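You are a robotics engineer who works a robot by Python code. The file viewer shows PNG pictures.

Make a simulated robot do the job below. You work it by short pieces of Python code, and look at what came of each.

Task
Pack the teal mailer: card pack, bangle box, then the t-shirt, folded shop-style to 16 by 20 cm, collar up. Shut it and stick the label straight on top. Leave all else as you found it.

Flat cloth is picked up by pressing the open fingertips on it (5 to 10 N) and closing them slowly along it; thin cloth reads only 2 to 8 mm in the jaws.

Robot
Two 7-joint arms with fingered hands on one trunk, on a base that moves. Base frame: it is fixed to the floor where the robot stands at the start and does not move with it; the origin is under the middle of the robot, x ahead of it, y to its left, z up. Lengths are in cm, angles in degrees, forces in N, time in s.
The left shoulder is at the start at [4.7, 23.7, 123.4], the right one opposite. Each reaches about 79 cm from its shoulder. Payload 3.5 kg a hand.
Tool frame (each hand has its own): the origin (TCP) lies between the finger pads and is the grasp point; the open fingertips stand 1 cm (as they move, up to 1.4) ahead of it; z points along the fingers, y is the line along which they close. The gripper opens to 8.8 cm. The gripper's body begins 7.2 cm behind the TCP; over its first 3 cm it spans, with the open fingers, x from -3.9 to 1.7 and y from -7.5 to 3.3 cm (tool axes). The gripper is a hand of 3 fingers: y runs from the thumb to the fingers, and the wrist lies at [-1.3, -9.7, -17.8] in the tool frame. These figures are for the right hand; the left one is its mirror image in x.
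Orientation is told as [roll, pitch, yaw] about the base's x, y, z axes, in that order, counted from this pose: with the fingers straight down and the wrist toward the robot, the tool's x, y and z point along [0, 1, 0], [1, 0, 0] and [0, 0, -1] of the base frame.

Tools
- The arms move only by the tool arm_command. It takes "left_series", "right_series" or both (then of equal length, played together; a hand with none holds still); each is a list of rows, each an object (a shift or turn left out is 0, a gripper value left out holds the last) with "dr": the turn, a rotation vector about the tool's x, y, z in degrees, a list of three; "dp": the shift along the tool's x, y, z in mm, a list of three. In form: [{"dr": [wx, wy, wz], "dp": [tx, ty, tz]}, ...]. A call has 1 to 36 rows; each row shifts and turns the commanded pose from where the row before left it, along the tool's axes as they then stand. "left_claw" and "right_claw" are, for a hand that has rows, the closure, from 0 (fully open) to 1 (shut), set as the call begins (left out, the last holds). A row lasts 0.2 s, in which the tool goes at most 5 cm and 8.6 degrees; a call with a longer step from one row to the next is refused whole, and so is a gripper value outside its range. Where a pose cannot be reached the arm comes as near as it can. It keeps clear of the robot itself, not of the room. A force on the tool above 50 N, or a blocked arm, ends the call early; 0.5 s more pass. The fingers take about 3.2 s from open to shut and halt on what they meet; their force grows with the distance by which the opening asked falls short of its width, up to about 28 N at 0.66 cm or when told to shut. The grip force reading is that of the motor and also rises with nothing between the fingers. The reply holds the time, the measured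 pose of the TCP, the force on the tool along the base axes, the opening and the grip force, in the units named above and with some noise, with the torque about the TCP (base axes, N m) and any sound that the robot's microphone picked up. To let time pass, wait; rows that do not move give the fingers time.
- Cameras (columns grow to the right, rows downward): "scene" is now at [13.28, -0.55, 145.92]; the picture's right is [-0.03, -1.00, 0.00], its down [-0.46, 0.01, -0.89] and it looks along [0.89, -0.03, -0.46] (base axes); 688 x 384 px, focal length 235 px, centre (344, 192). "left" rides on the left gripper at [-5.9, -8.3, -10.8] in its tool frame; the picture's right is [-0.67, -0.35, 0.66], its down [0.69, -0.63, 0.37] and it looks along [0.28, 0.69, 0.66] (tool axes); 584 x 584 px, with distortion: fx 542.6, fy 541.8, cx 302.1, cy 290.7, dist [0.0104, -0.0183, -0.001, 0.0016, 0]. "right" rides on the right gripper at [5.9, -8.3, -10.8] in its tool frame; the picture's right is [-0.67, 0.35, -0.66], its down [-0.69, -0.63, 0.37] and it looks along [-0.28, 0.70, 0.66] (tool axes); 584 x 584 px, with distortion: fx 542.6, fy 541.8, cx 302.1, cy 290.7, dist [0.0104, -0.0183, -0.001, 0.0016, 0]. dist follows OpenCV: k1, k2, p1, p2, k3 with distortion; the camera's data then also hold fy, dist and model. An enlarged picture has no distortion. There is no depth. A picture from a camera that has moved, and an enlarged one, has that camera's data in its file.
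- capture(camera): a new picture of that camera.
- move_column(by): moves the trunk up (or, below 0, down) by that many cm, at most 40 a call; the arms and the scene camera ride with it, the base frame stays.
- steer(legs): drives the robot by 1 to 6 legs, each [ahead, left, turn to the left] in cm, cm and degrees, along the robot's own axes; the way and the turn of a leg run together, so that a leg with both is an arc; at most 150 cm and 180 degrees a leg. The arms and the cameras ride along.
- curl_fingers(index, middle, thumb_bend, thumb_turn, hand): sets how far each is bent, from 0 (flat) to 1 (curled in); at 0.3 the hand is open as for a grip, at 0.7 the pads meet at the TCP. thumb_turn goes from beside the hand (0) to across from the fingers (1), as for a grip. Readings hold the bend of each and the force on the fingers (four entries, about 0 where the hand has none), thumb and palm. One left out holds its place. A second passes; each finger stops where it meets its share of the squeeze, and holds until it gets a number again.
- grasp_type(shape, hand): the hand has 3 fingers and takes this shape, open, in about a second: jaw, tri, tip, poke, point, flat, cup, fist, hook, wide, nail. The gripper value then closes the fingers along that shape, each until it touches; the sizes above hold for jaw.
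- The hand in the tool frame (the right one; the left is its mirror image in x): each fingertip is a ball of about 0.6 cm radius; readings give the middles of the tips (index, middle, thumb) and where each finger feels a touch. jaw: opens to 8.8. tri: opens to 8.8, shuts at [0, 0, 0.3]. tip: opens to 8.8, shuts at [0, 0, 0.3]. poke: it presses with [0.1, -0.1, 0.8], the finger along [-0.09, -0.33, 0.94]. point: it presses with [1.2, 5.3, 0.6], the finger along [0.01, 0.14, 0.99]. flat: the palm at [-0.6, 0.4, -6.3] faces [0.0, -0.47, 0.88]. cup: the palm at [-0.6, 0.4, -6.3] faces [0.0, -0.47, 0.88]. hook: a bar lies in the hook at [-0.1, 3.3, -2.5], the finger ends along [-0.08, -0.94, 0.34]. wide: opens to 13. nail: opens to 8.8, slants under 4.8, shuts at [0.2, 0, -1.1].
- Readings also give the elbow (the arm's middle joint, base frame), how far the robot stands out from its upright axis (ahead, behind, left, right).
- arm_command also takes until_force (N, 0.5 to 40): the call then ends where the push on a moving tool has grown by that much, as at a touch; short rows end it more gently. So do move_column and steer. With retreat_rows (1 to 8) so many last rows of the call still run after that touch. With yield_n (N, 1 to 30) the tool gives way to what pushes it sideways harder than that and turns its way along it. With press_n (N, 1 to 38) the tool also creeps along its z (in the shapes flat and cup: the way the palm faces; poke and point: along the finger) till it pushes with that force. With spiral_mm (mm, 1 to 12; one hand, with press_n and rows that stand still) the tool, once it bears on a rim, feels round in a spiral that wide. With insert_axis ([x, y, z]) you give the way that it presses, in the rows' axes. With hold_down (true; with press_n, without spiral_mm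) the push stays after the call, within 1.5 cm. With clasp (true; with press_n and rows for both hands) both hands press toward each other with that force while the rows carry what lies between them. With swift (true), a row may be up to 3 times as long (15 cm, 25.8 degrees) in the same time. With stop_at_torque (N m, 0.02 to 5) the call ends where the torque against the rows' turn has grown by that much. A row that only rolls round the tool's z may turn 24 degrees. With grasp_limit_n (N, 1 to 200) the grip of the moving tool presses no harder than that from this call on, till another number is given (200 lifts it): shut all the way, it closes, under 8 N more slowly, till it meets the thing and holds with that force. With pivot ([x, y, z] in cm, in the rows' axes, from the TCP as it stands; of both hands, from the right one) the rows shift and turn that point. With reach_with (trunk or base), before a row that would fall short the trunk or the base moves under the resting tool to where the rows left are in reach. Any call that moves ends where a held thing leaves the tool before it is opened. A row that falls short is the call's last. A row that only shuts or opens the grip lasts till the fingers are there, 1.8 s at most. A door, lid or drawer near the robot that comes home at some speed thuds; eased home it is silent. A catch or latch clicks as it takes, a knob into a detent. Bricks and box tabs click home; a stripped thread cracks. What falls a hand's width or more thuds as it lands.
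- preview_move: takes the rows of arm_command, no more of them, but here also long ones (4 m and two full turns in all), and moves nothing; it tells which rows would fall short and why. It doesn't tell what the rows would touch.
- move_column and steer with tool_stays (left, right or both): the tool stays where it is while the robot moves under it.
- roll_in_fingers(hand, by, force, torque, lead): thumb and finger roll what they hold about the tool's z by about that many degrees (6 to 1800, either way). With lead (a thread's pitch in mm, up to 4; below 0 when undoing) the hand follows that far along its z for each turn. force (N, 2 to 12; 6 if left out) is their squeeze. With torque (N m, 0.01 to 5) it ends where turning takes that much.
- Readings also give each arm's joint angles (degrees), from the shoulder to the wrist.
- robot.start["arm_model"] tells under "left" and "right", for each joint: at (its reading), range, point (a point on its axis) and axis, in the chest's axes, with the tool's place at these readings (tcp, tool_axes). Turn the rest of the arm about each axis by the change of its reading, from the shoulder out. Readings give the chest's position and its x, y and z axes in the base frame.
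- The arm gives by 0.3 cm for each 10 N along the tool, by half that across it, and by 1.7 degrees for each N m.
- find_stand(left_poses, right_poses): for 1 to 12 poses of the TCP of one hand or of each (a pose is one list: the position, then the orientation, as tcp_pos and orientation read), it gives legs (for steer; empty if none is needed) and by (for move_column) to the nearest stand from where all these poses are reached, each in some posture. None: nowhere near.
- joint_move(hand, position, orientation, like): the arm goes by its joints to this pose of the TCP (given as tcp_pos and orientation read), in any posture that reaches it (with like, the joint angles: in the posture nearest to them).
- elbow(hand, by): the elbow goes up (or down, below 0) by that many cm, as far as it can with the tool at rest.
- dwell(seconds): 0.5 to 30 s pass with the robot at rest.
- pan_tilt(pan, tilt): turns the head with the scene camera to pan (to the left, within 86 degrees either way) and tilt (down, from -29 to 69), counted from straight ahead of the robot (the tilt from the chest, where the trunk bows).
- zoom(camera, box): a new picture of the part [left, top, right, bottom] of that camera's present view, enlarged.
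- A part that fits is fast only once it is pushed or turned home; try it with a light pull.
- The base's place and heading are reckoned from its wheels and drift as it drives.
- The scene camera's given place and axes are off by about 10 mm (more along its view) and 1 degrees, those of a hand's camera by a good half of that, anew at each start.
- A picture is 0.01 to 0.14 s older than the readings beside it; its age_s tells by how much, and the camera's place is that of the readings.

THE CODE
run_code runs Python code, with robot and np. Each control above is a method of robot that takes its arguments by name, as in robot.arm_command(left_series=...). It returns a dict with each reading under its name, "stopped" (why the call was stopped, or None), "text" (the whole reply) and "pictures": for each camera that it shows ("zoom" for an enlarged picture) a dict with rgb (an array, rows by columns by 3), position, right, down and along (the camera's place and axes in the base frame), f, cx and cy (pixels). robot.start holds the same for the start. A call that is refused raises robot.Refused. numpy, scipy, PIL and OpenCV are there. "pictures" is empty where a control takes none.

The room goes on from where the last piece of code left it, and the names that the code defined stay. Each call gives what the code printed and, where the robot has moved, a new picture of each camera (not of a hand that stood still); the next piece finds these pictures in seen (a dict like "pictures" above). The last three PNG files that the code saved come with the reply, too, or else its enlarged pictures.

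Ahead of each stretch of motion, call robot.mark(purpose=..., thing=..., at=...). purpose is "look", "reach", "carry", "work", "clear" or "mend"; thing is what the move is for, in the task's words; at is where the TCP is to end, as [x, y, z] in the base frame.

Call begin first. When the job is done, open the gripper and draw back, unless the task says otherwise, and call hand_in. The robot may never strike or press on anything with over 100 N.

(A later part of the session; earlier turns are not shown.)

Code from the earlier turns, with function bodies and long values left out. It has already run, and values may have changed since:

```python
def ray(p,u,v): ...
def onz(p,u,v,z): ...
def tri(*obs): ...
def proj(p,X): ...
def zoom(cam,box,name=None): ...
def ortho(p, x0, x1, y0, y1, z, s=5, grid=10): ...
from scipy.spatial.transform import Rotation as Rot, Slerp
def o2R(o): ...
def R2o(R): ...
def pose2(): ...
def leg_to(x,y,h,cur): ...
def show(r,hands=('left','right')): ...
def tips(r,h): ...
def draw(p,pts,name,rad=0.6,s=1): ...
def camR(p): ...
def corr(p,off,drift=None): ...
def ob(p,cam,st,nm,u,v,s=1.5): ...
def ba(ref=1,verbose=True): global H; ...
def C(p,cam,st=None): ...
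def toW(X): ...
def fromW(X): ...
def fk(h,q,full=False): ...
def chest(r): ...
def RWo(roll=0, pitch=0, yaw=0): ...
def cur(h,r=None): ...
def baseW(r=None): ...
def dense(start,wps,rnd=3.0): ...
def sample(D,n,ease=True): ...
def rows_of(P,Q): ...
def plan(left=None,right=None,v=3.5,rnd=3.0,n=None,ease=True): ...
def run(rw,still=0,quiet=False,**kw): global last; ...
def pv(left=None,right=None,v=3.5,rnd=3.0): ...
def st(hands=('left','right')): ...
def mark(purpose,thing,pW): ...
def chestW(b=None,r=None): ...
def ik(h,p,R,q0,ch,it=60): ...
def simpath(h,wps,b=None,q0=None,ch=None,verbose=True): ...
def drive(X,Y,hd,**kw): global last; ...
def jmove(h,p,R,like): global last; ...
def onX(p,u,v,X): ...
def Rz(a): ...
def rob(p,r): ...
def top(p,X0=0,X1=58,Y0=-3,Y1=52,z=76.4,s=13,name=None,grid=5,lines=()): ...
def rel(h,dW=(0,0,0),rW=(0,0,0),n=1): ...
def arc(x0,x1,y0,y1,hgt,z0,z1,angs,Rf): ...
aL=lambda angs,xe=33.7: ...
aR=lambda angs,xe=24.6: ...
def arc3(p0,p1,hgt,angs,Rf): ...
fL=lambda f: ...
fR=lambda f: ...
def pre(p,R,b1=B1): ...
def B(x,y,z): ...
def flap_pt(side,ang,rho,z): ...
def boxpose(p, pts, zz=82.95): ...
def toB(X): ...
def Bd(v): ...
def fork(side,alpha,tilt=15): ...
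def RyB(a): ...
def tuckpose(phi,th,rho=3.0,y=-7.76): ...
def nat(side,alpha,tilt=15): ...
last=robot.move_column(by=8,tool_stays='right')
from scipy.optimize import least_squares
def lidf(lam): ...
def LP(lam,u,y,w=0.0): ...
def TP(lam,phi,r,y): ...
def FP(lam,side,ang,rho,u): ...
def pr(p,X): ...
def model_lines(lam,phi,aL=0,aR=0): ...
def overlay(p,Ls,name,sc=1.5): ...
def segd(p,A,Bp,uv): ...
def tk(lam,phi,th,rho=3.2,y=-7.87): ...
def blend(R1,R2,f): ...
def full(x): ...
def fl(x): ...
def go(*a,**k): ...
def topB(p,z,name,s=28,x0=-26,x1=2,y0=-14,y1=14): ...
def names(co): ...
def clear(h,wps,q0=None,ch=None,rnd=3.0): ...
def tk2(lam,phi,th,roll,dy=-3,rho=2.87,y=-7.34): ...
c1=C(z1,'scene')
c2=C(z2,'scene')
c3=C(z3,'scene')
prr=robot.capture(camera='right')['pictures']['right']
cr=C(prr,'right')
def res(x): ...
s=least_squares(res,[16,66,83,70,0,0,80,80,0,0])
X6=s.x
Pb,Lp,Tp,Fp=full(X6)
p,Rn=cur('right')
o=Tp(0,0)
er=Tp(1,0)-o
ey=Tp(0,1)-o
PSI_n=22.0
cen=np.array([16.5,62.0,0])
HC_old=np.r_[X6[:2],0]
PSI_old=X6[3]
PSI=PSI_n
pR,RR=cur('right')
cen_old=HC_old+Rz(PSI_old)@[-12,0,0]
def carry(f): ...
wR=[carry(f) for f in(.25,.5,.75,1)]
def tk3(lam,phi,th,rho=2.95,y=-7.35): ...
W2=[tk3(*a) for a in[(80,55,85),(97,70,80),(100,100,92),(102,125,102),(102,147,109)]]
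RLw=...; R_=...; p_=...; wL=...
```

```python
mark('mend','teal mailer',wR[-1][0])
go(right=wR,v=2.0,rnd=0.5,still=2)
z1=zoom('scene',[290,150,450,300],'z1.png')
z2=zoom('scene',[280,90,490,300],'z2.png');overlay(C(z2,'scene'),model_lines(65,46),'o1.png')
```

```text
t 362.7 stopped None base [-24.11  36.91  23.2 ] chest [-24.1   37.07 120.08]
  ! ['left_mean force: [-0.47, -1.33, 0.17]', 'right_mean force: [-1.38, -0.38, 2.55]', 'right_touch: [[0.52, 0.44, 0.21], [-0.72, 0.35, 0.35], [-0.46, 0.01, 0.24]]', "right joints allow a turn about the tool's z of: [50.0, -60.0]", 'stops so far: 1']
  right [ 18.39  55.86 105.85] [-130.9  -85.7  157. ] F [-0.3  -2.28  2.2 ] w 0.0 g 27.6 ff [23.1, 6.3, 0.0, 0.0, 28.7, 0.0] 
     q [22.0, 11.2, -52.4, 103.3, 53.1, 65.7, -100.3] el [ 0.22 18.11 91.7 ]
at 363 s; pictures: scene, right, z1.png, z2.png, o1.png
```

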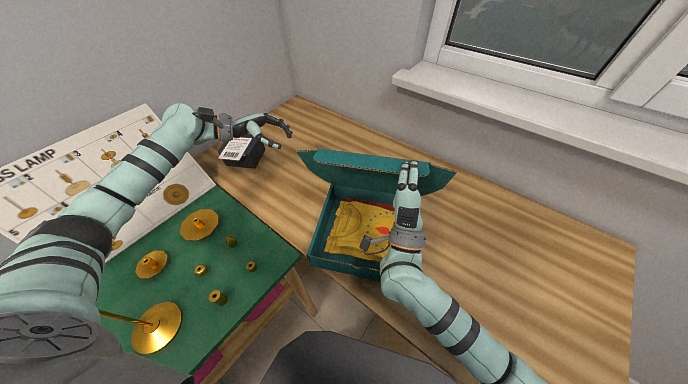

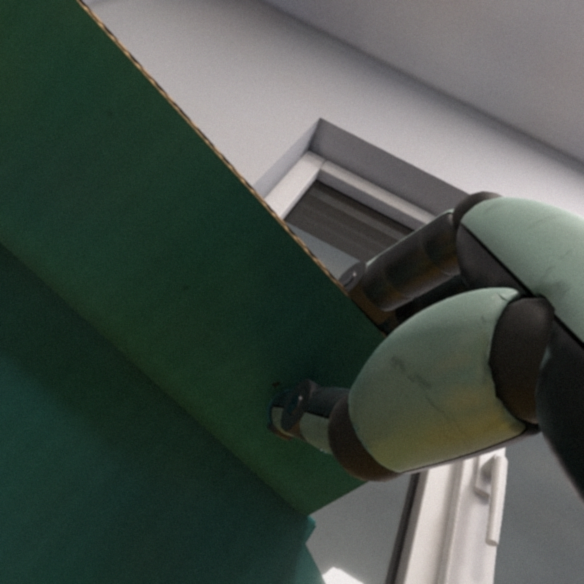

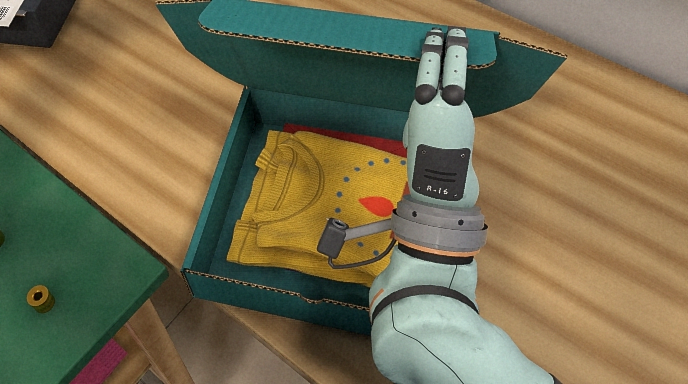

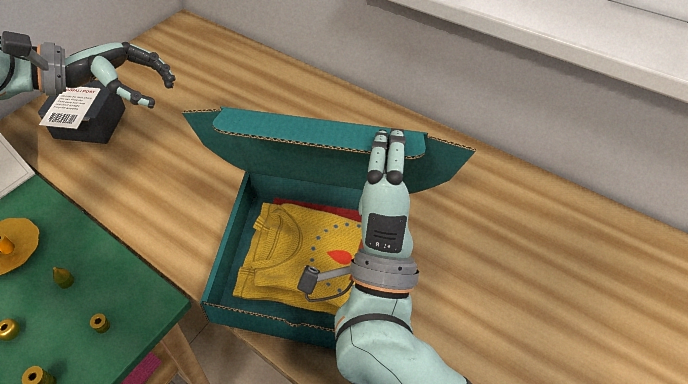

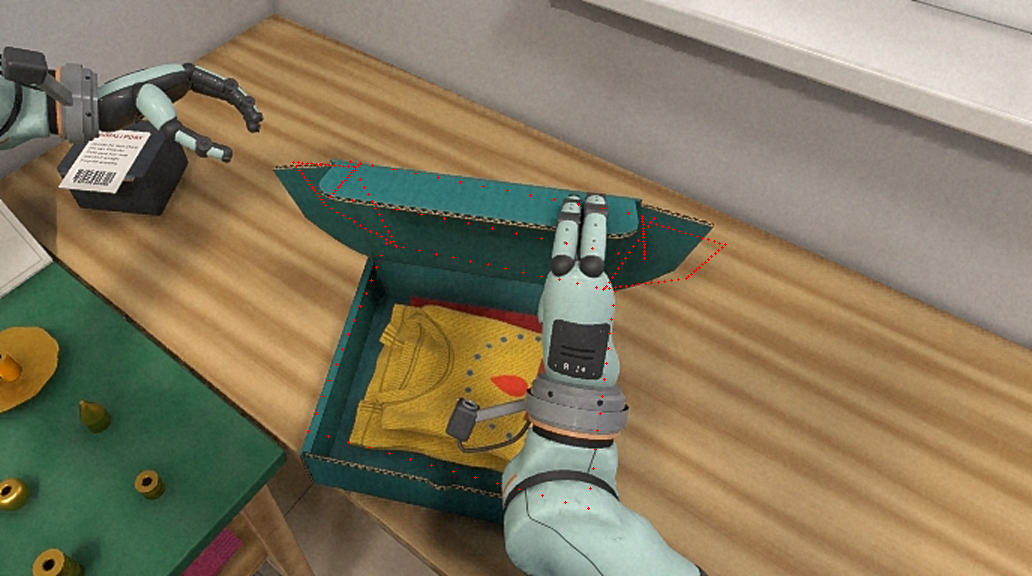

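```python
c1=C(z1,'scene');c2=C(z2,'scene')
prr=robot.capture(camera='right')['pictures']['right'];cr=C(prr,'right')
def res(x):
    Pb,Lp,Tp,Fp=full(x)
    O=[(c1,Pb(-24.05,12.9,82.95),(182,270)),(c1,Pb(-24.05,12.9,76.1),(194,296)),(c1,Pb(.1,12.9,82.95),(244,86)),(c2,Fp(1,5.8,20.95),(183,112)),(c1,Fp(-1,5.8,20.95),(566,58)),(c2,Lp(23.65,11.7),(221,107))]
    p=cur('right')[0];o=Tp(0,0);er=Tp(1,0)-o;ey=Tp(0,1)-o
    return np.r_[np.concatenate([(pr(c,P)[0]-uv) for c,P,uv in O]),[segd(c1,Tp(6.3,10),Tp(6.3,-10),q) for q in[(230,33),(410,59)]],[segd(c2,Tp(0,10),Tp(0,-10),q) for q in[(228,108),(370,126)]],
      [segd(c1,Pb(-24.05,12.9,82.95),Pb(-24.05,-12.9,82.95),q) for q in[(365,306)]],
      [0.3*segd(cr,Tp(6.3,10),Tp(6.3,-10),q) for q in[(80,3),(335,282)]],0.5*x[8],0.5*x[9],5*(p-o)@np.cross(er,ey),10*(min(Pb(a,b,76.1)[2] for a in(-24,0) for b in(-12.9,12.9))-76.1)]
s=least_squares(res,[26,66,83,25,0,0,68,50,0,0]);X6=s.x;print(s.x.round(1),s.fun.round(1))
Pb,Lp,Tp,Fp=full(X6)
print('bottom',[Pb(a,b,76.1).round(1) for a,b in[(-24,12.9),(-24,-12.9),(0,-12.9),(0,12.9)]],'centre',Pb(-12,0,76.1))
overlay(c2,fl(X6),'o1.png')
p,Rn=cur('right');o=Tp(0,0);er=Tp(1,0)-o;ey=Tp(0,1)-o;print('pinch r,y,n',(p-o)@er,(p-o)@ey,(p-o)@np.cross(er,ey))
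print('tool z in tuck frame',Rn[:,2]@er,Rn[:,2]@ey,Rn[:,2]@np.cross(er,ey))
HC=np.r_[X6[:2],0];PSI=X6[3]
```

```text
[25.8 67.3 83.  26.1  0.3 -0.6 68.2 49.2  0.1  1.5] [ 0.7 -0.3 -1.3 -0.1  0.3 -0.9 -0.4 -0.1 -0.2 -0.3  1.2  0.4 -1.   0.6
 -0.1 -0.  -0.7  0.6 -0.5  0.   0.7  1.4 -0.8]
bottom [array([-1.5, 68.2, 76.2]), array([ 9.9, 45.1, 76.4]), array([31.5, 55.6, 76.3]), array([20.1, 78.8, 76. ])] centre [15.   61.93 76.23]
pinch r,y,n 3.0895631491208824 -7.26271411002646 0.2829979202990723
tool z in tuck frame -0.9264720637039782 0.0008811611671168607 -0.3763625097310941
at 363 s; pictures: o1.png
```

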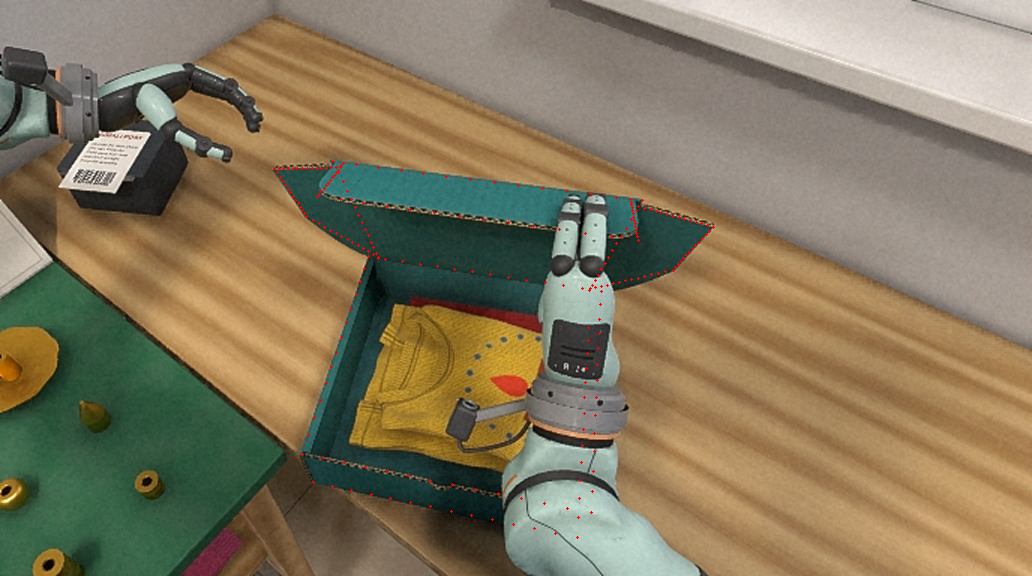

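```python
RLw=RWo(0,13,PSI-90)
wL=[(B(-18,21,95),blend(cur('left')[1],RLw,0.6)),(B(-18,12.5,86.5),RLw),(B(-18,12.4,81.8),RLw)]
print(toB(cur('left')[0]))
def tk3(lam,phi,th,rho=3.05,y=-7.26): return TP(lam,phi,rho,y),RyB(-th)@RWo(0,0,PSI)
print(np.degrees(Rot.from_matrix(tk3(68,49,93)[1]@cur('right')[1].T).as_rotvec()),toB(tk3(68.2,49.2,93)[0]),toB(cur('right')[0]))
W2=[tk3(*a) for a in[(82,54,82),(98,66,74),(102,100,88),(105,125,98),(106,146,104)]]
simpath('right',W2)
for p_,R_ in W2: print('tcp',toB(p_).round(1),'wr',toB(p_+R_@[-1.3,-9.7,-17.8]).round(1),'cam',toB(p_+R_@[5.9,-8.3,-10.8]).round(1))
r=pv(right=W2,rnd=0.5)
if clear('left',wL)>9.5:
    mark('reach','left wall of the teal mailer',wL[-1][0])
    go(left=wL,v=3.0,rnd=2,until_force=10 if False else None) if False else go(left=wL,v=3.0,rnd=2)
    z1=zoom('scene',[290,170,400,290],'z1.png')
```

```text
[ -3.86  22.66 101.92]
[3.   1.26 0.08] [-11.67  -7.26 105.9 ] [-11.67  -7.02 105.85]
right [ 23.6   58.14 107.8 ] err 0.03 q [  27.    7.  -44.  103.   76.   57. -110.] sh [-10.  17. 120.] el [ 1. 22. 93.] wr [  7.  49. 101.]
right [ 29.61  61.08 107.99] err 0.03 q [  36.    4.  -37.   94.   92.   53. -116.] sh [-10.  17. 120.] el [ 4. 25. 95.] wr [ 12.  51. 104.]
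right [ 30.65  61.6  106.19] err 0.01 q [ 40.   7. -44.  79.  64.  63. -87.] sh [-10.  17. 120.] el [ 7. 25. 96.] wr [15. 52. 97.]
right [ 31.9   62.21 104.75] err 0.03 q [ 46.   6. -49.  60.  47.  79. -75.] sh [-10.  17. 120.] el [ 8. 27. 98.] wr [18. 54. 93.]
right [ 32.73  62.61 103.72] err 0.03 q [ 52.   1. -51.  43.  38.  91. -68.] sh [-10.  17. 121.] el [  8.  31. 100.] wr [20. 55. 90.]
tcp [ -6.   -7.3 107.8] wr [-25.   -8.6 100.7] cam [-17.8  -1.4 101.1]
tcp [  0.7  -7.3 108. ] wr [-19.1  -8.6 103.6] cam [-12.   -1.4 103. ]
tcp [  1.9  -7.3 106.2] wr [-16.3  -8.6  97.1] cam [-9.2 -1.4 98.3]
tcp [  3.3  -7.3 104.8] wr [-13.   -8.6  92.7] cam [-6.3 -1.4 95. ]
tcp [  4.2  -7.3 103.7] wr [-10.7  -8.6  90. ] cam [-4.3 -1.4 93.1]
preview 11 every row is in reach
right fingertips at the last pose, as now bent (base frame): [[110.6, -55.4, 104.4], [109.6, -56.3, 104.4], [110.0, -55.8, 103.5]]
left err 0.03 stem 10.7 lowest elbow 100.0 [ 27.  45. -33. 106.  95. -95. -17.]
t 367.9 stopped None base [-24.11  36.91  23.2 ] chest [-24.09  37.01 120.11]
  ! ['right_touch: [[0.61, 0.37, 0.23], [-0.88, 0.32, 0.33], [-0.37, 0.16, 0.09]]', "left joints allow a turn about the tool's z of: [170.0, -130.0]", 'stops so far: 1']
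  left [ 4.14 70.55 81.77] [ -0.1  12.9 -63.7] F [-1.59  0.21  0.2 ] w 3.4 g 0.0 ff [0.0, 0.0, 0.1, 0.1, 0.0, 0.1] 
     q [26.5, 45.4, -33.2, 106.3, 94.9, -94.1, -16.6] el [-24.97  83.41 100.4 ]
at 368 s; pictures: scene, left, z1.png
```

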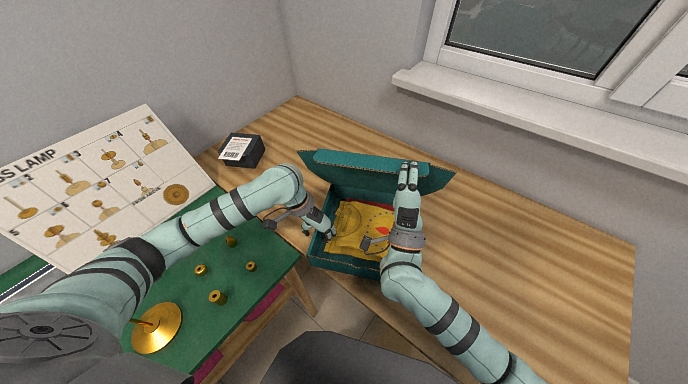

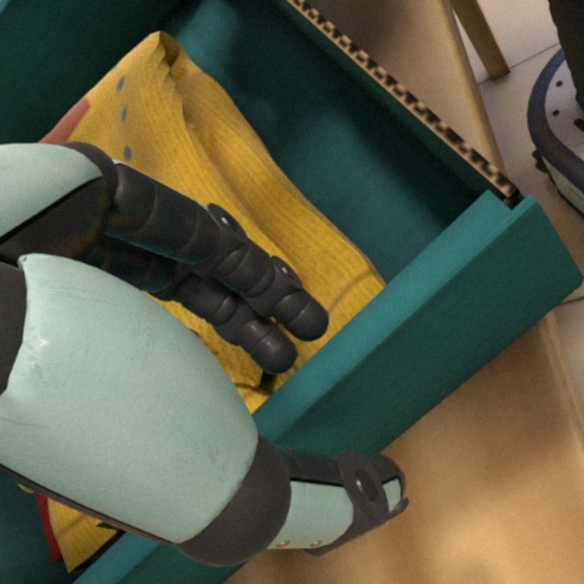

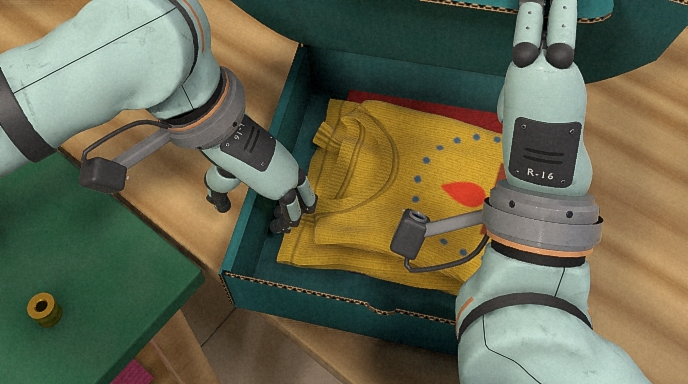

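```python
mark('work','left wall of the teal mailer',cur('left')[0])
run({'left':[dict(dp=[0,0,0],dr=[0,0,0])]*3},left_claw=1.0,grasp_limit_n=15)
if last['left_gripper_force']>8:
    mark('work','tuck flap of the teal mailer',W2[2][0])
    go(right=W2[:3],v=2.2,rnd=0.6,until_force=28,still=2);st(['left'])
    z2=zoom('scene',[290,70,500,290],'z2.png');overlay(C(z2,'scene'),model_lines(102,100),'o1.png')
```

```text
t 369.8 stopped None base [-24.11  36.91  23.2 ] chest [-24.07  37.03 120.1 ]
  ! ['left_mean force: [-0.14, 1.63, 0.26]', 'left_touch: [[-0.42, 0.35, 0.38], [0.96, 0.53, 0.57], [0.04, -0.51, 0.15]]', 'right_mean force: [-1.4, -0.02, 2.12]', 'right_touch: [[0.52, 0.35, 0.14], [-0.94, 0.29, 0.48], [-0.43, 0.12, 0.21]]', "left joints allow a turn about the tool's z of: [170.0, -130.0]", 'stops so far: 1']
  left [ 4.14 70.56 81.75] [ -0.1  12.8 -63.7] F [-1.69  0.22  0.2 ] w 0.26 g 15.0 ff [8.6, 6.0, 0.1, 0.0, 15.1, 0.1] 
     q [26.5, 45.4, -33.1, 106.3, 94.9, -94.0, -16.7] el [-24.97  83.41 100.3 ]
t 376.5 stopped None base [-24.11  36.91  23.2 ] chest [-24.11  37.05 120.14]
  ! ['left_mean force: [-0.32, -1.97, -0.5]', 'left_touch: [[-0.42, 0.43, 0.4], [1.0, 0.49, 0.47], [0.02, -0.61, 0.19]]', 'right_mean force: [2.15, -0.26, 10.14]', 'right_touch: [[0.58, 0.47, 0.28], [-0.98, 0.37, 0.49], [-0.3, 0.21, 0.07]]', "right joints allow a turn about the tool's z of: [100.0, -120.0]", 'stops so far: 1']
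  right [ 30.59  61.72 106.56] [ -7.3 -88.5  33.8] F [ 1.12  2.37 10.2 ] w 0.0 g 28.3 ff [22.8, 6.8, 0.0, 0.0, 21.8, 0.0] 
     q [45.1, 11.8, -52.3, 79.5, 69.3, 71.5, -91.3] el [ 9.4  24.15 98.2 ]
t 376.5 stopped None base [-24.11  36.91  23.2 ] chest [-24.11  37.05 120.14]
  ! ['left_mean force: [-0.32, -1.97, -0.5]', 'left_touch: [[-0.42, 0.43, 0.4], [1.0, 0.49, 0.47], [0.02, -0.61, 0.19]]', 'right_mean force: [2.15, -0.26, 10.14]', 'right_touch: [[0.58, 0.47, 0.28], [-0.98, 0.37, 0.49], [-0.3, 0.21, 0.07]]', "right joints allow a turn about the tool's z of: [100.0, -120.0]", 'stops so far: 1']
  left [ 4.16 70.55 81.77] [  0.   12.8 -63.7] F [ 1.98 -0.26 -0.5 ] w 0.26 g 14.9 ff [10.1, 7.3, 0.0, 0.0, 15.7, 0.0] 
     q [26.5, 45.3, -33.1, 106.2, 94.8, -94.0, -16.7] el [-24.97  83.41 100.3 ]
at 377 s; pictures: scene, right, left, z2.png, o1.png
```

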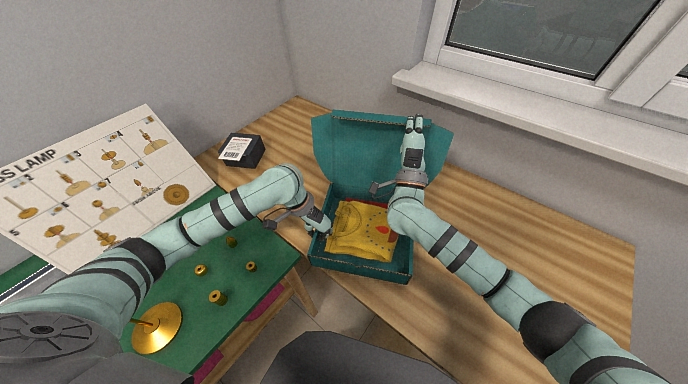

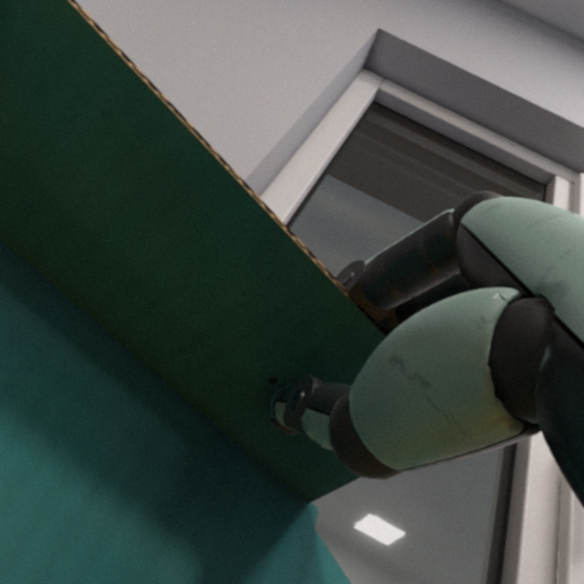

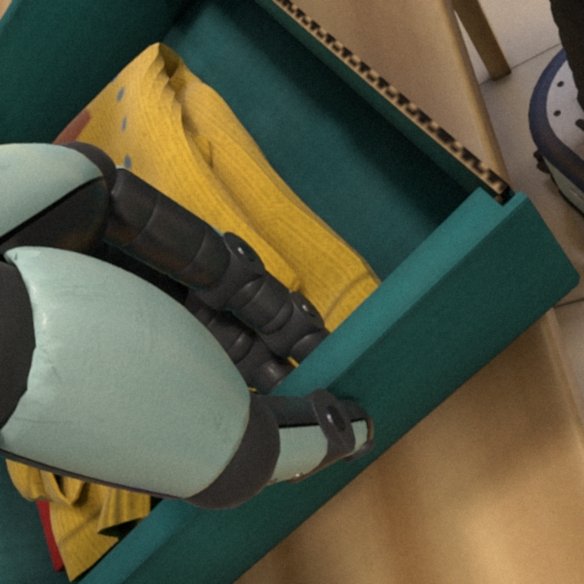

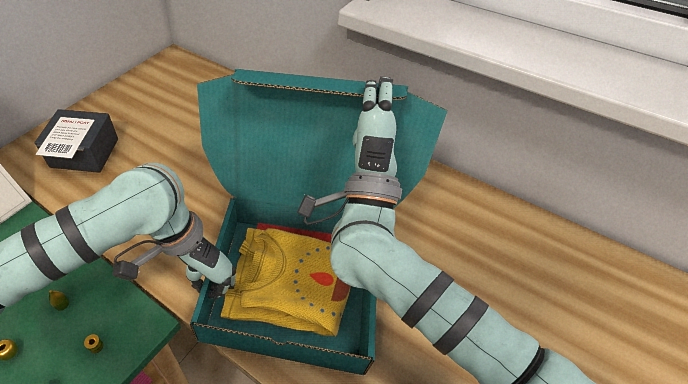

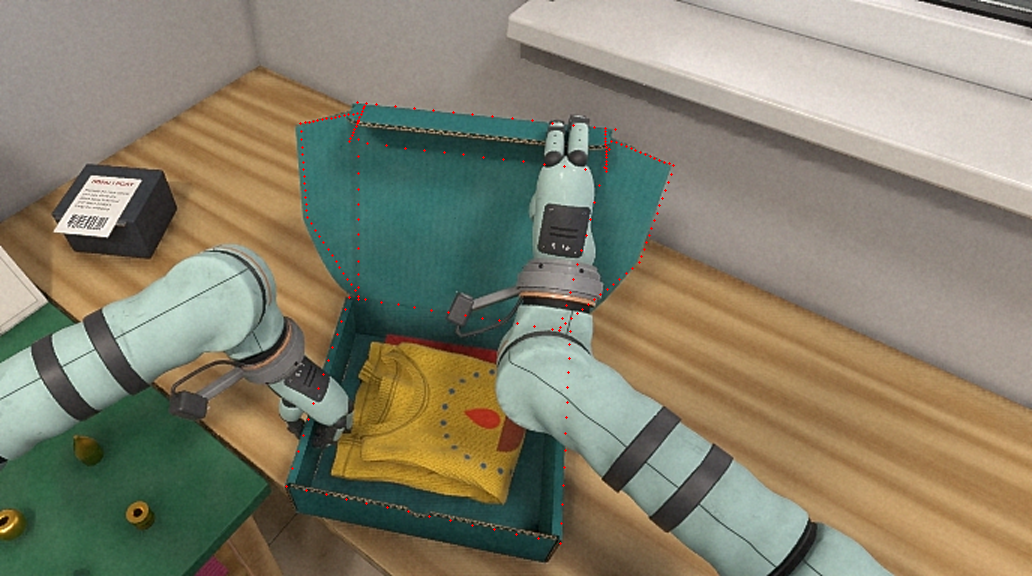

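```python
def pd(ang,d,th,y=-7.26): return B(-d*np.cos(np.radians(ang)),y,82.95+d*np.sin(np.radians(ang))),RyB(-th)@RWo(0,0,PSI)
W3=[pd(98,21.9,96),pd(101.5,20.55,102)]
print([toB(w[0]).round(2) for w in W3]);r=pv(right=W3,rnd=0.5)
if 'every row' in r['text']:
    mark('work','tuck flap of the teal mailer',W3[-1][0])
    go(right=W3,v=1.5,rnd=0.5,until_force=16,still=3);st(['left'])
    z2=zoom('scene',[290,70,500,290],'z2.png');overlay(C(z2,'scene'),model_lines(106,140),'o1.png')
```

```text
[array([  3.05,  -7.26, 104.64]), array([  4.1 ,  -7.26, 103.09])]
preview 3 every row is in reach
right fingertips at the last pose, as now bent (base frame): [[110.6, -55.3, 103.6], [109.4, -56.3, 103.7], [109.7, -55.6, 102.7]]
t 379.0 stopped None base [-24.11  36.91  23.2 ] chest [-24.18  37.08 120.15]
  ! ['left_mean force: [-0.63, -3.68, -0.56]', 'left_touch: [[-0.6, 0.42, 0.34], [1.0, 0.51, 0.45], [0.05, -0.56, 0.23]]', 'right_mean force: [5.14, -1.31, 22.73]', 'right_touch: [[0.67, 0.56, 0.37], [-0.94, 0.59, 0.69], [-0.29, 0.07, 0.05]]', "right joints allow a turn about the tool's z of: [210.0, -80.0]", 'stops so far: 1']
  right [ 32.73  62.72 103.52] [-178.5  -77.5 -155.5] F [ 1.96  4.88 22.7 ] w 0.0 g 27.8 ff [24.7, 12.7, 0.0, 0.1, 22.1, 0.1] 
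     q [53.4, 3.7, -58.0, 45.9, 45.7, 92.6, -72.2] el [  9.15  29.83 100.6 ]
t 379.0 stopped None base [-24.11  36.91  23.2 ] chest [-24.18  37.08 120.15]
  ! ['left_mean force: [-0.63, -3.68, -0.56]', 'left_touch: [[-0.6, 0.42, 0.34], [1.0, 0.51, 0.45], [0.05, -0.56, 0.23]]', 'right_mean force: [5.14, -1.31, 22.73]', 'right_touch: [[0.67, 0.56, 0.37], [-0.94, 0.59, 0.69], [-0.29, 0.07, 0.05]]', "right joints allow a turn about the tool's z of: [210.0, -80.0]", 'stops so far: 1']
  left [ 4.17 70.53 81.78] [ -0.   12.7 -63.6] F [ 3.57 -1.18 -0.6 ] w 0.33 g 15.4 ff [10.7, 7.7, 0.1, 0.0, 14.9, 0.1] 
     q [26.5, 45.2, -33.2, 106.2, 94.7, -94.0, -16.7] el [-24.97  83.41 100.3 ]
at 379 s; pictures: scene, right, z2.png, o1.png
```

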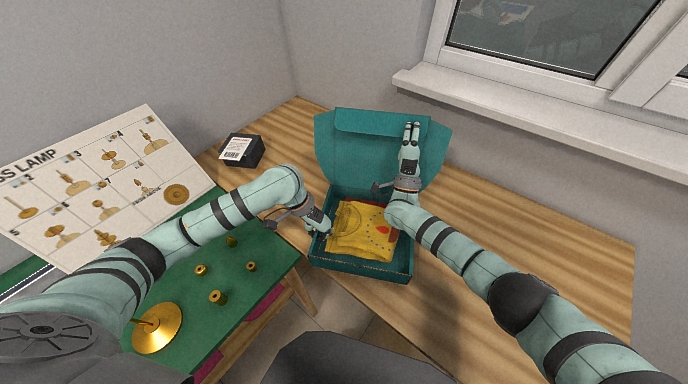

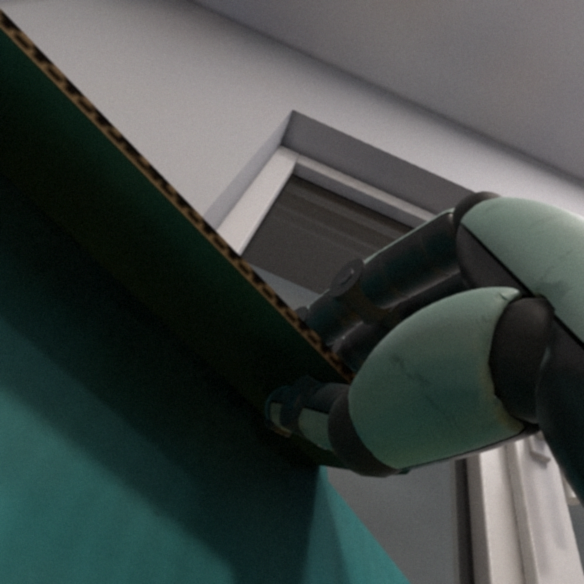

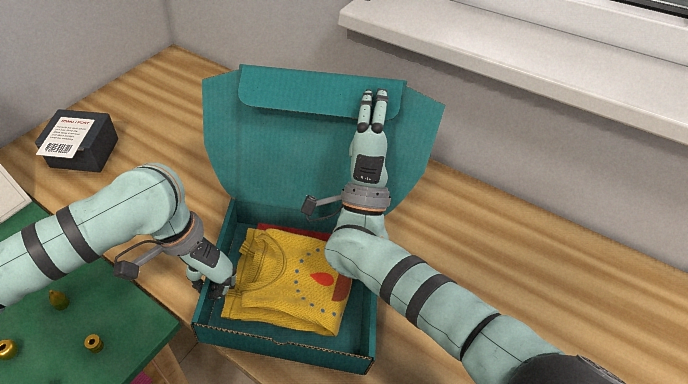

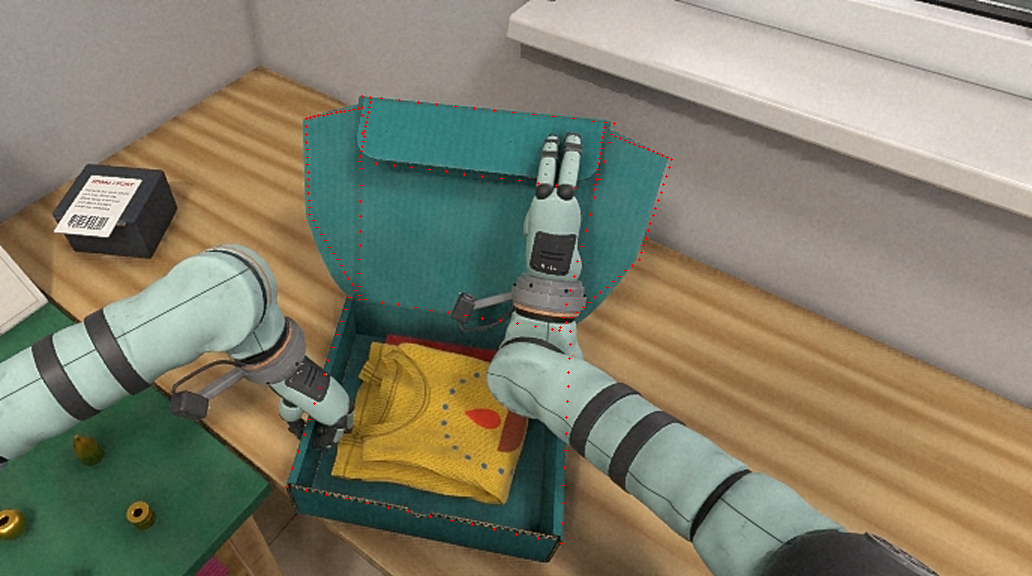

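```python
mark('work','tuck flap of the teal mailer',cur('right')[0])
last=robot.curl_fingers(hand='right',thumb_bend=0.56);st()
print(last['right_bend'],last['right_fingertips'])
z2=zoom('scene',[310,85,470,200],'z2.png');overlay(C(z2,'scene'),model_lines(106,146),'o1.png')
```

```text
t 380.0 stopped None base [-24.11  36.9   23.2 ] chest [-24.04  37.06 120.14]
  ! ['left_mean force: [-0.84, -2.15, -0.65]', 'left_touch: [[-0.59, 0.42, 0.36], [0.88, 0.51, 0.44], [-0.14, -0.47, 0.16]]', 'right_mean force: [2.14, -0.73, 11.36]', 'right_touch: [[0.69, 0.83, 0.59], [-1.01, 0.77, 0.81], -]', 'stops so far: 1']
  left [ 4.19 70.56 81.8 ] [  0.   12.8 -63.7] F [ 1.57 -1.12 -0.7 ] w 0.33 g 14.9 ff [10.2, 7.2, 0.0, 0.0, 15.0, 0.0] 
     q [26.4, 45.4, -33.1, 106.4, 94.8, -94.0, -16.6] el [-24.97  83.41 100.4 ]
  right [ 32.8   62.51 103.02] [-177.8  -78.  -156.5] F [0.63 0.93 6.5 ] w 2.22 g 1.9 ff [2.2, 1.9, 0.0, 0.1, 0.0, 0.0] 
     q [52.9, 3.7, -58.0, 46.1, 45.7, 92.7, -72.7] el [  9.03  29.75 100.4 ]
[0.62, 0.61, 0.58, 1.0] [[0.61, 1.21, 0.39], [-1.02, 1.18, 0.66], [-0.48, -2.32, 0.25]]
at 380 s; pictures: scene, right, z2.png, o1.png
```

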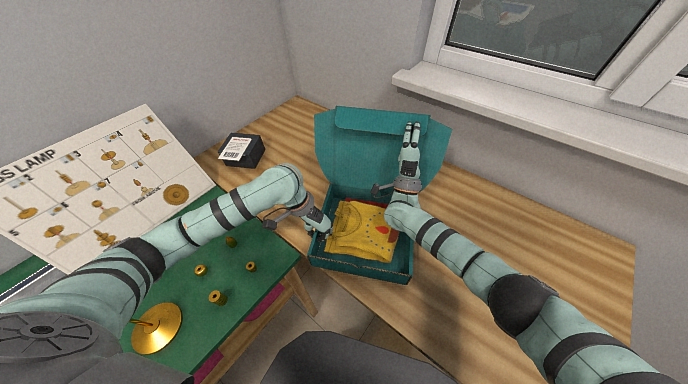

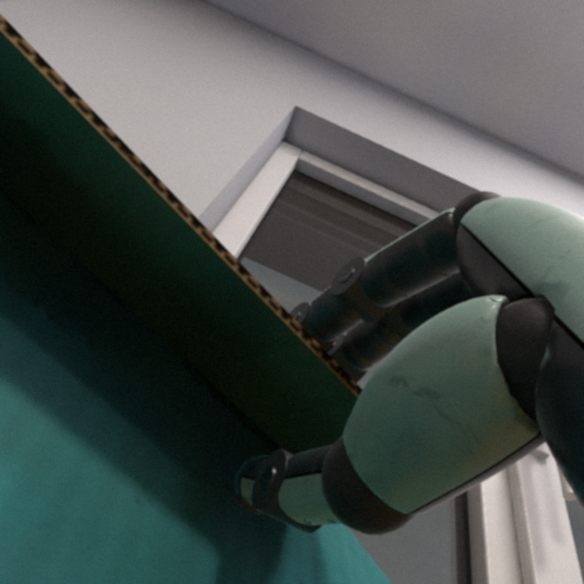

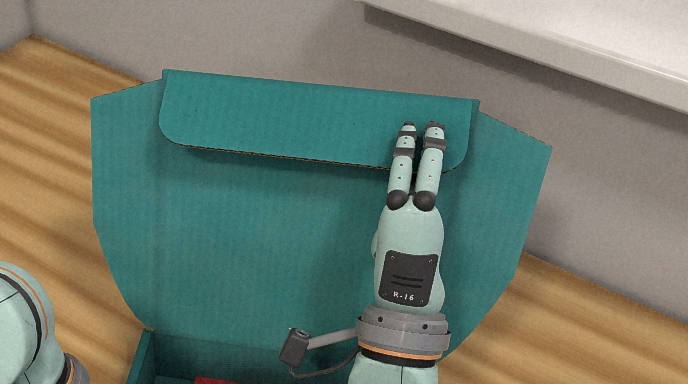

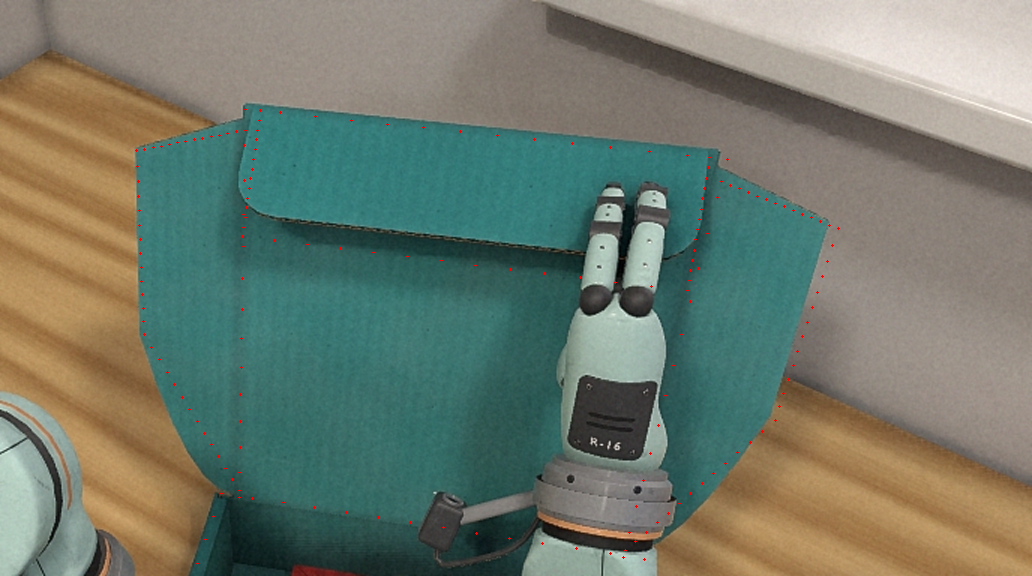

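```python
last=robot.curl_fingers(hand='right',index=0.76,middle=0.76);st()
print(last['right_bend'],last['right_fingertips'])
z2=zoom('scene',[310,85,470,200],'z2.png');overlay(C(z2,'scene'),model_lines(106,146),'o1.png')
```

```text
t 380.9 stopped None base [-24.11  36.91  23.2 ] chest [-24.04  37.06 120.14]
  ! ['left_mean force: [-0.91, -1.68, -0.77]', 'left_touch: [[-0.59, 0.53, 0.4], [0.88, 0.5, 0.55], [-0.04, -0.64, 0.22]]', 'right_mean force: [0.89, -1.01, 7.12]', 'right_touch: [[0.54, 0.28, 0.36], [-0.94, 0.29, 0.69], -]', 'stops so far: 1']
  left [ 4.18 70.56 81.79] [  0.   12.8 -63.7] F [ 1.47 -1.1  -0.8 ] w 0.33 g 15.1 ff [10.1, 7.0, 0.0, 0.0, 15.1, 0.0] 
     q [26.4, 45.4, -33.1, 106.4, 94.8, -94.0, -16.7] el [-24.97  83.41 100.4 ]
  right [ 32.81  62.5  103.04] [-178.   -78.  -156.4] F [1.18 0.55 7.2 ] w 1.59 g 2.8 ff [2.9, 1.7, 0.0, 0.0, 0.1, 0.0] 
     q [52.9, 3.7, -58.0, 46.1, 45.7, 92.7, -72.7] el [  9.03  29.75 100.4 ]
[0.69, 0.67, 0.59, 1.0] [[0.47, 0.71, 0.27], [-1.01, 0.85, 0.41], [-0.55, -2.24, 0.23]]
at 381 s; pictures: scene, right, z2.png, o1.png
```

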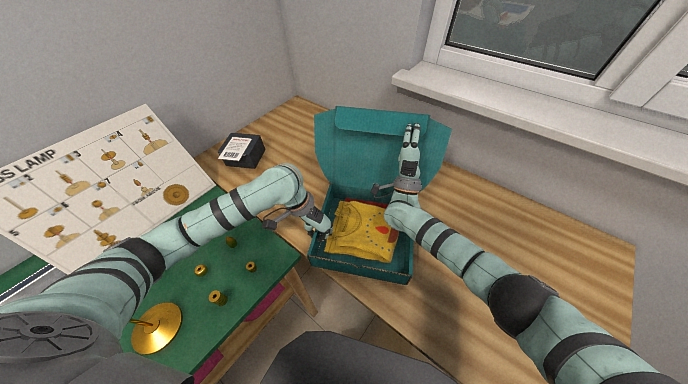

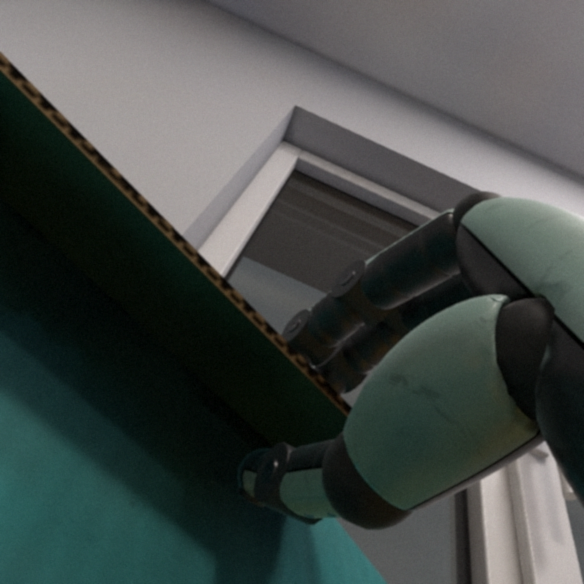

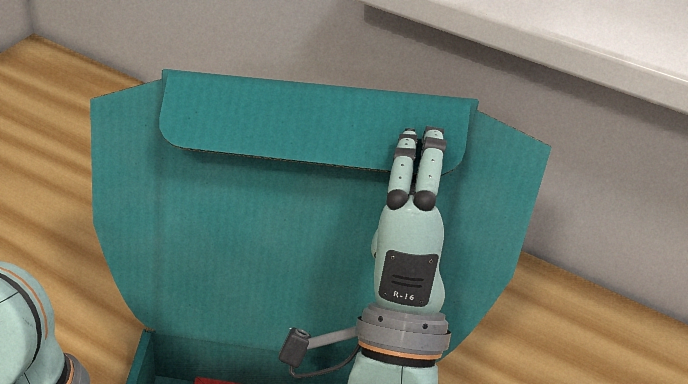

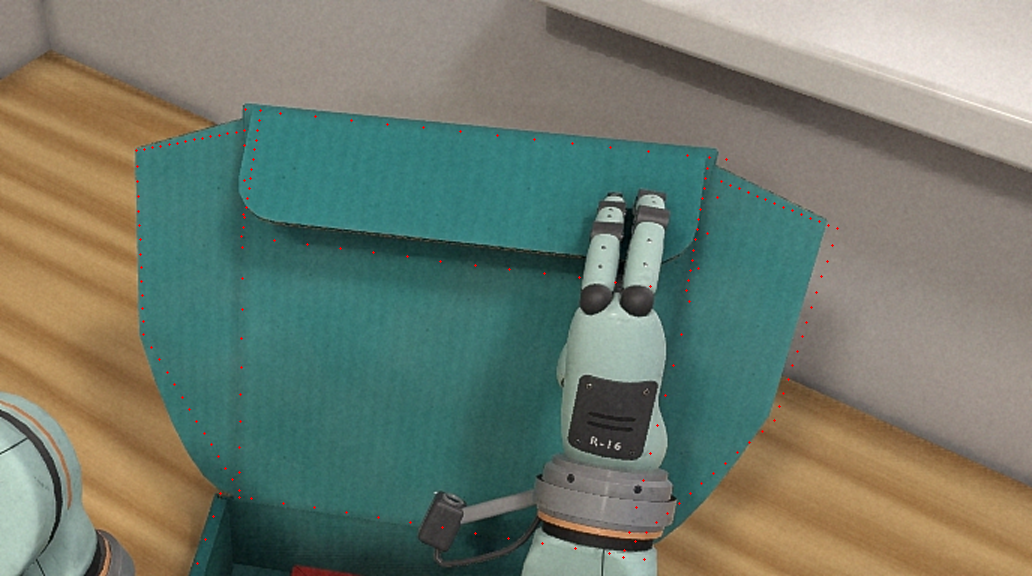

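```python
pR,RR=cur('right')
wR=[(pR+Bd([-1.5,0,1.2]),RyB(-99)@RWo(0,0,PSI)),(pR+Bd([-7.5,-1,3.0]),RyB(-85)@RWo(5,0,PSI)),(pR+Bd([-11,-5,3.0]),RyB(-78)@RWo(15,0,PSI))]
simpath('right',wR);r=pv(right=wR,rnd=1.5)
mark('clear','tuck flap of the teal mailer',wR[-1][0])
go(right=wR,v=2.0,rnd=1.5,right_claw=0.55,still=2)
z2=zoom('scene',[310,85,470,200],'z2.png');overlay(C(z2,'scene'),model_lines(106,90),'o1.png')
```

```text
right [ 31.47  61.84 104.24] err 0.02 q [ 49.   8. -57.  60.  51.  86. -78.] sh [-10.  17. 120.] el [ 9. 27. 99.] wr [18. 54. 92.]
right [ 26.52  58.3  106.04] err 0.01 q [ 37.  18. -53.  96.  75.  67. -96.] sh [-10.  17. 120.] el [ 8. 19. 96.] wr [11. 48. 98.]
right [ 25.13  53.17 106.04] err 0.02 q [ 33.  33. -53. 113.  91.  60. -93.] sh [-10.  17. 120.] el [ 9. 11. 98.] wr [ 11.  40. 100.]
preview 6 every row is in reach
right fingertips at the last pose, as now bent (base frame): [[100.3, -49.0, 106.5], [99.4, -50.2, 106.5], [99.2, -49.2, 103.6]]
t 383.2 stopped None base [-24.11  36.91  23.2 ] chest [-24.03  37.02 120.1 ]
  ! ['left_mean force: [0.02, 1.94, -0.6]', 'left_touch: [[-0.62, 0.41, 0.36], [0.98, 0.37, 0.51], [-0.01, -0.67, 0.21]]', 'right_mean force: [-1.29, -2.59, 0.58]', "right joints allow a turn about the tool's z of: [90.0, -160.0]", 'stops so far: 1']
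  right [ 25.14  53.14 105.85] [ 16.1 -77.7  25.1] F [ 2.52 -1.55  0.6 ] w 4.03 g 0.0 ff [0.1, 0.1, 0.0, 0.0, 0.0, 0.0] 
     q [32.4, 33.0, -52.6, 113.8, 91.3, 59.3, -93.7] el [ 9.06 11.08 97.5 ]
at 383 s; pictures: scene, right, z2.png, o1.png
```

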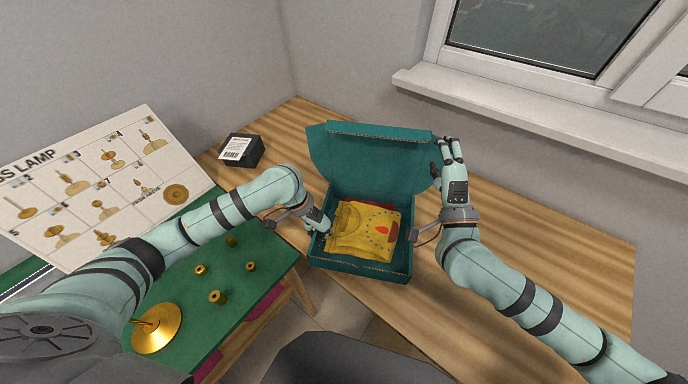

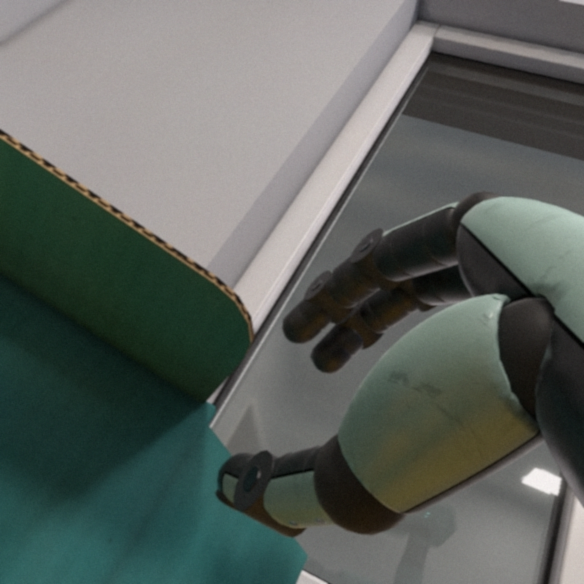

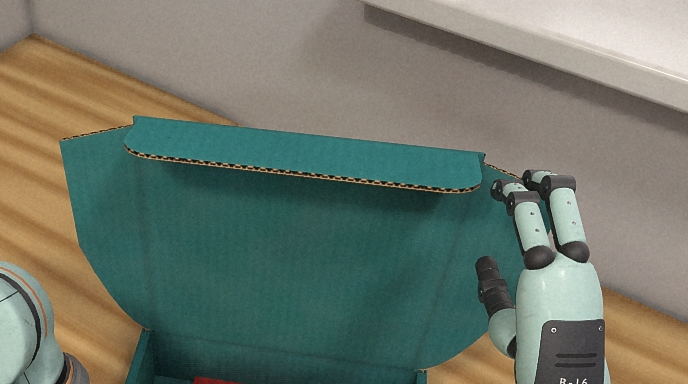

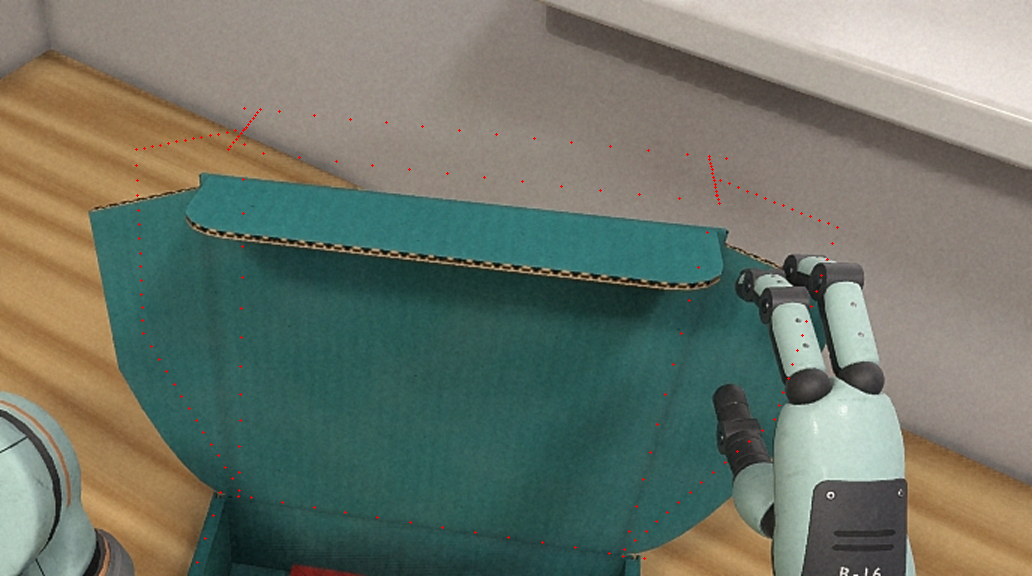

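```python
c2=C(z2,'scene');prr=robot.capture(camera='right')['pictures']['right'];cr=C(prr,'right')
z1=zoom('scene',[290,170,430,295],'z1.png');c1=C(z1,'scene')
def res(x):
    lam,phi,aL,aR=x
    return np.r_[pr(c2,FP(lam,1,aL,5.8,20.95))[0]-[61,140],pr(c2,LP(lam,23.65,11.6))[0]-[134,116],pr(c2,LP(lam,23.65,-11.6))[0]-[485,153],0.5*(pr(cr,FP(lam,-1,aR,5.8,20.95))[0]-[307,553]),
      [segd(c2,TP(lam,phi,6.3,10),TP(lam,phi,6.3,-10),q) for q in[(150,157),(450,191)]],
      [0.3*segd(cr,TP(lam,phi,6.3,10),TP(lam,phi,6.3,-10),q) for q in[(3,134),(200,269)]],0.2*aL,0.2*aR]
s=least_squares(res,[88,70,0,0]);print(s.x,s.fun.round(1));LAM,PHI=s.x[:2]
overlay(c2,model_lines(*s.x),'o1.png');overlay(c1,model_lines(*s.x),'o2.png');overlay(cr,model_lines(*s.x),'o3.png',1.2)
```

```text
[89.33 75.82  3.94 -5.02] [ 2.2  0.7  5.9 -1.4  1.8  0.9  0.5 -1.1  0.6 -1.8  1.2  1.4  0.8 -1. ]
at 383 s; pictures: o1.png, o2.png, o3.png
```

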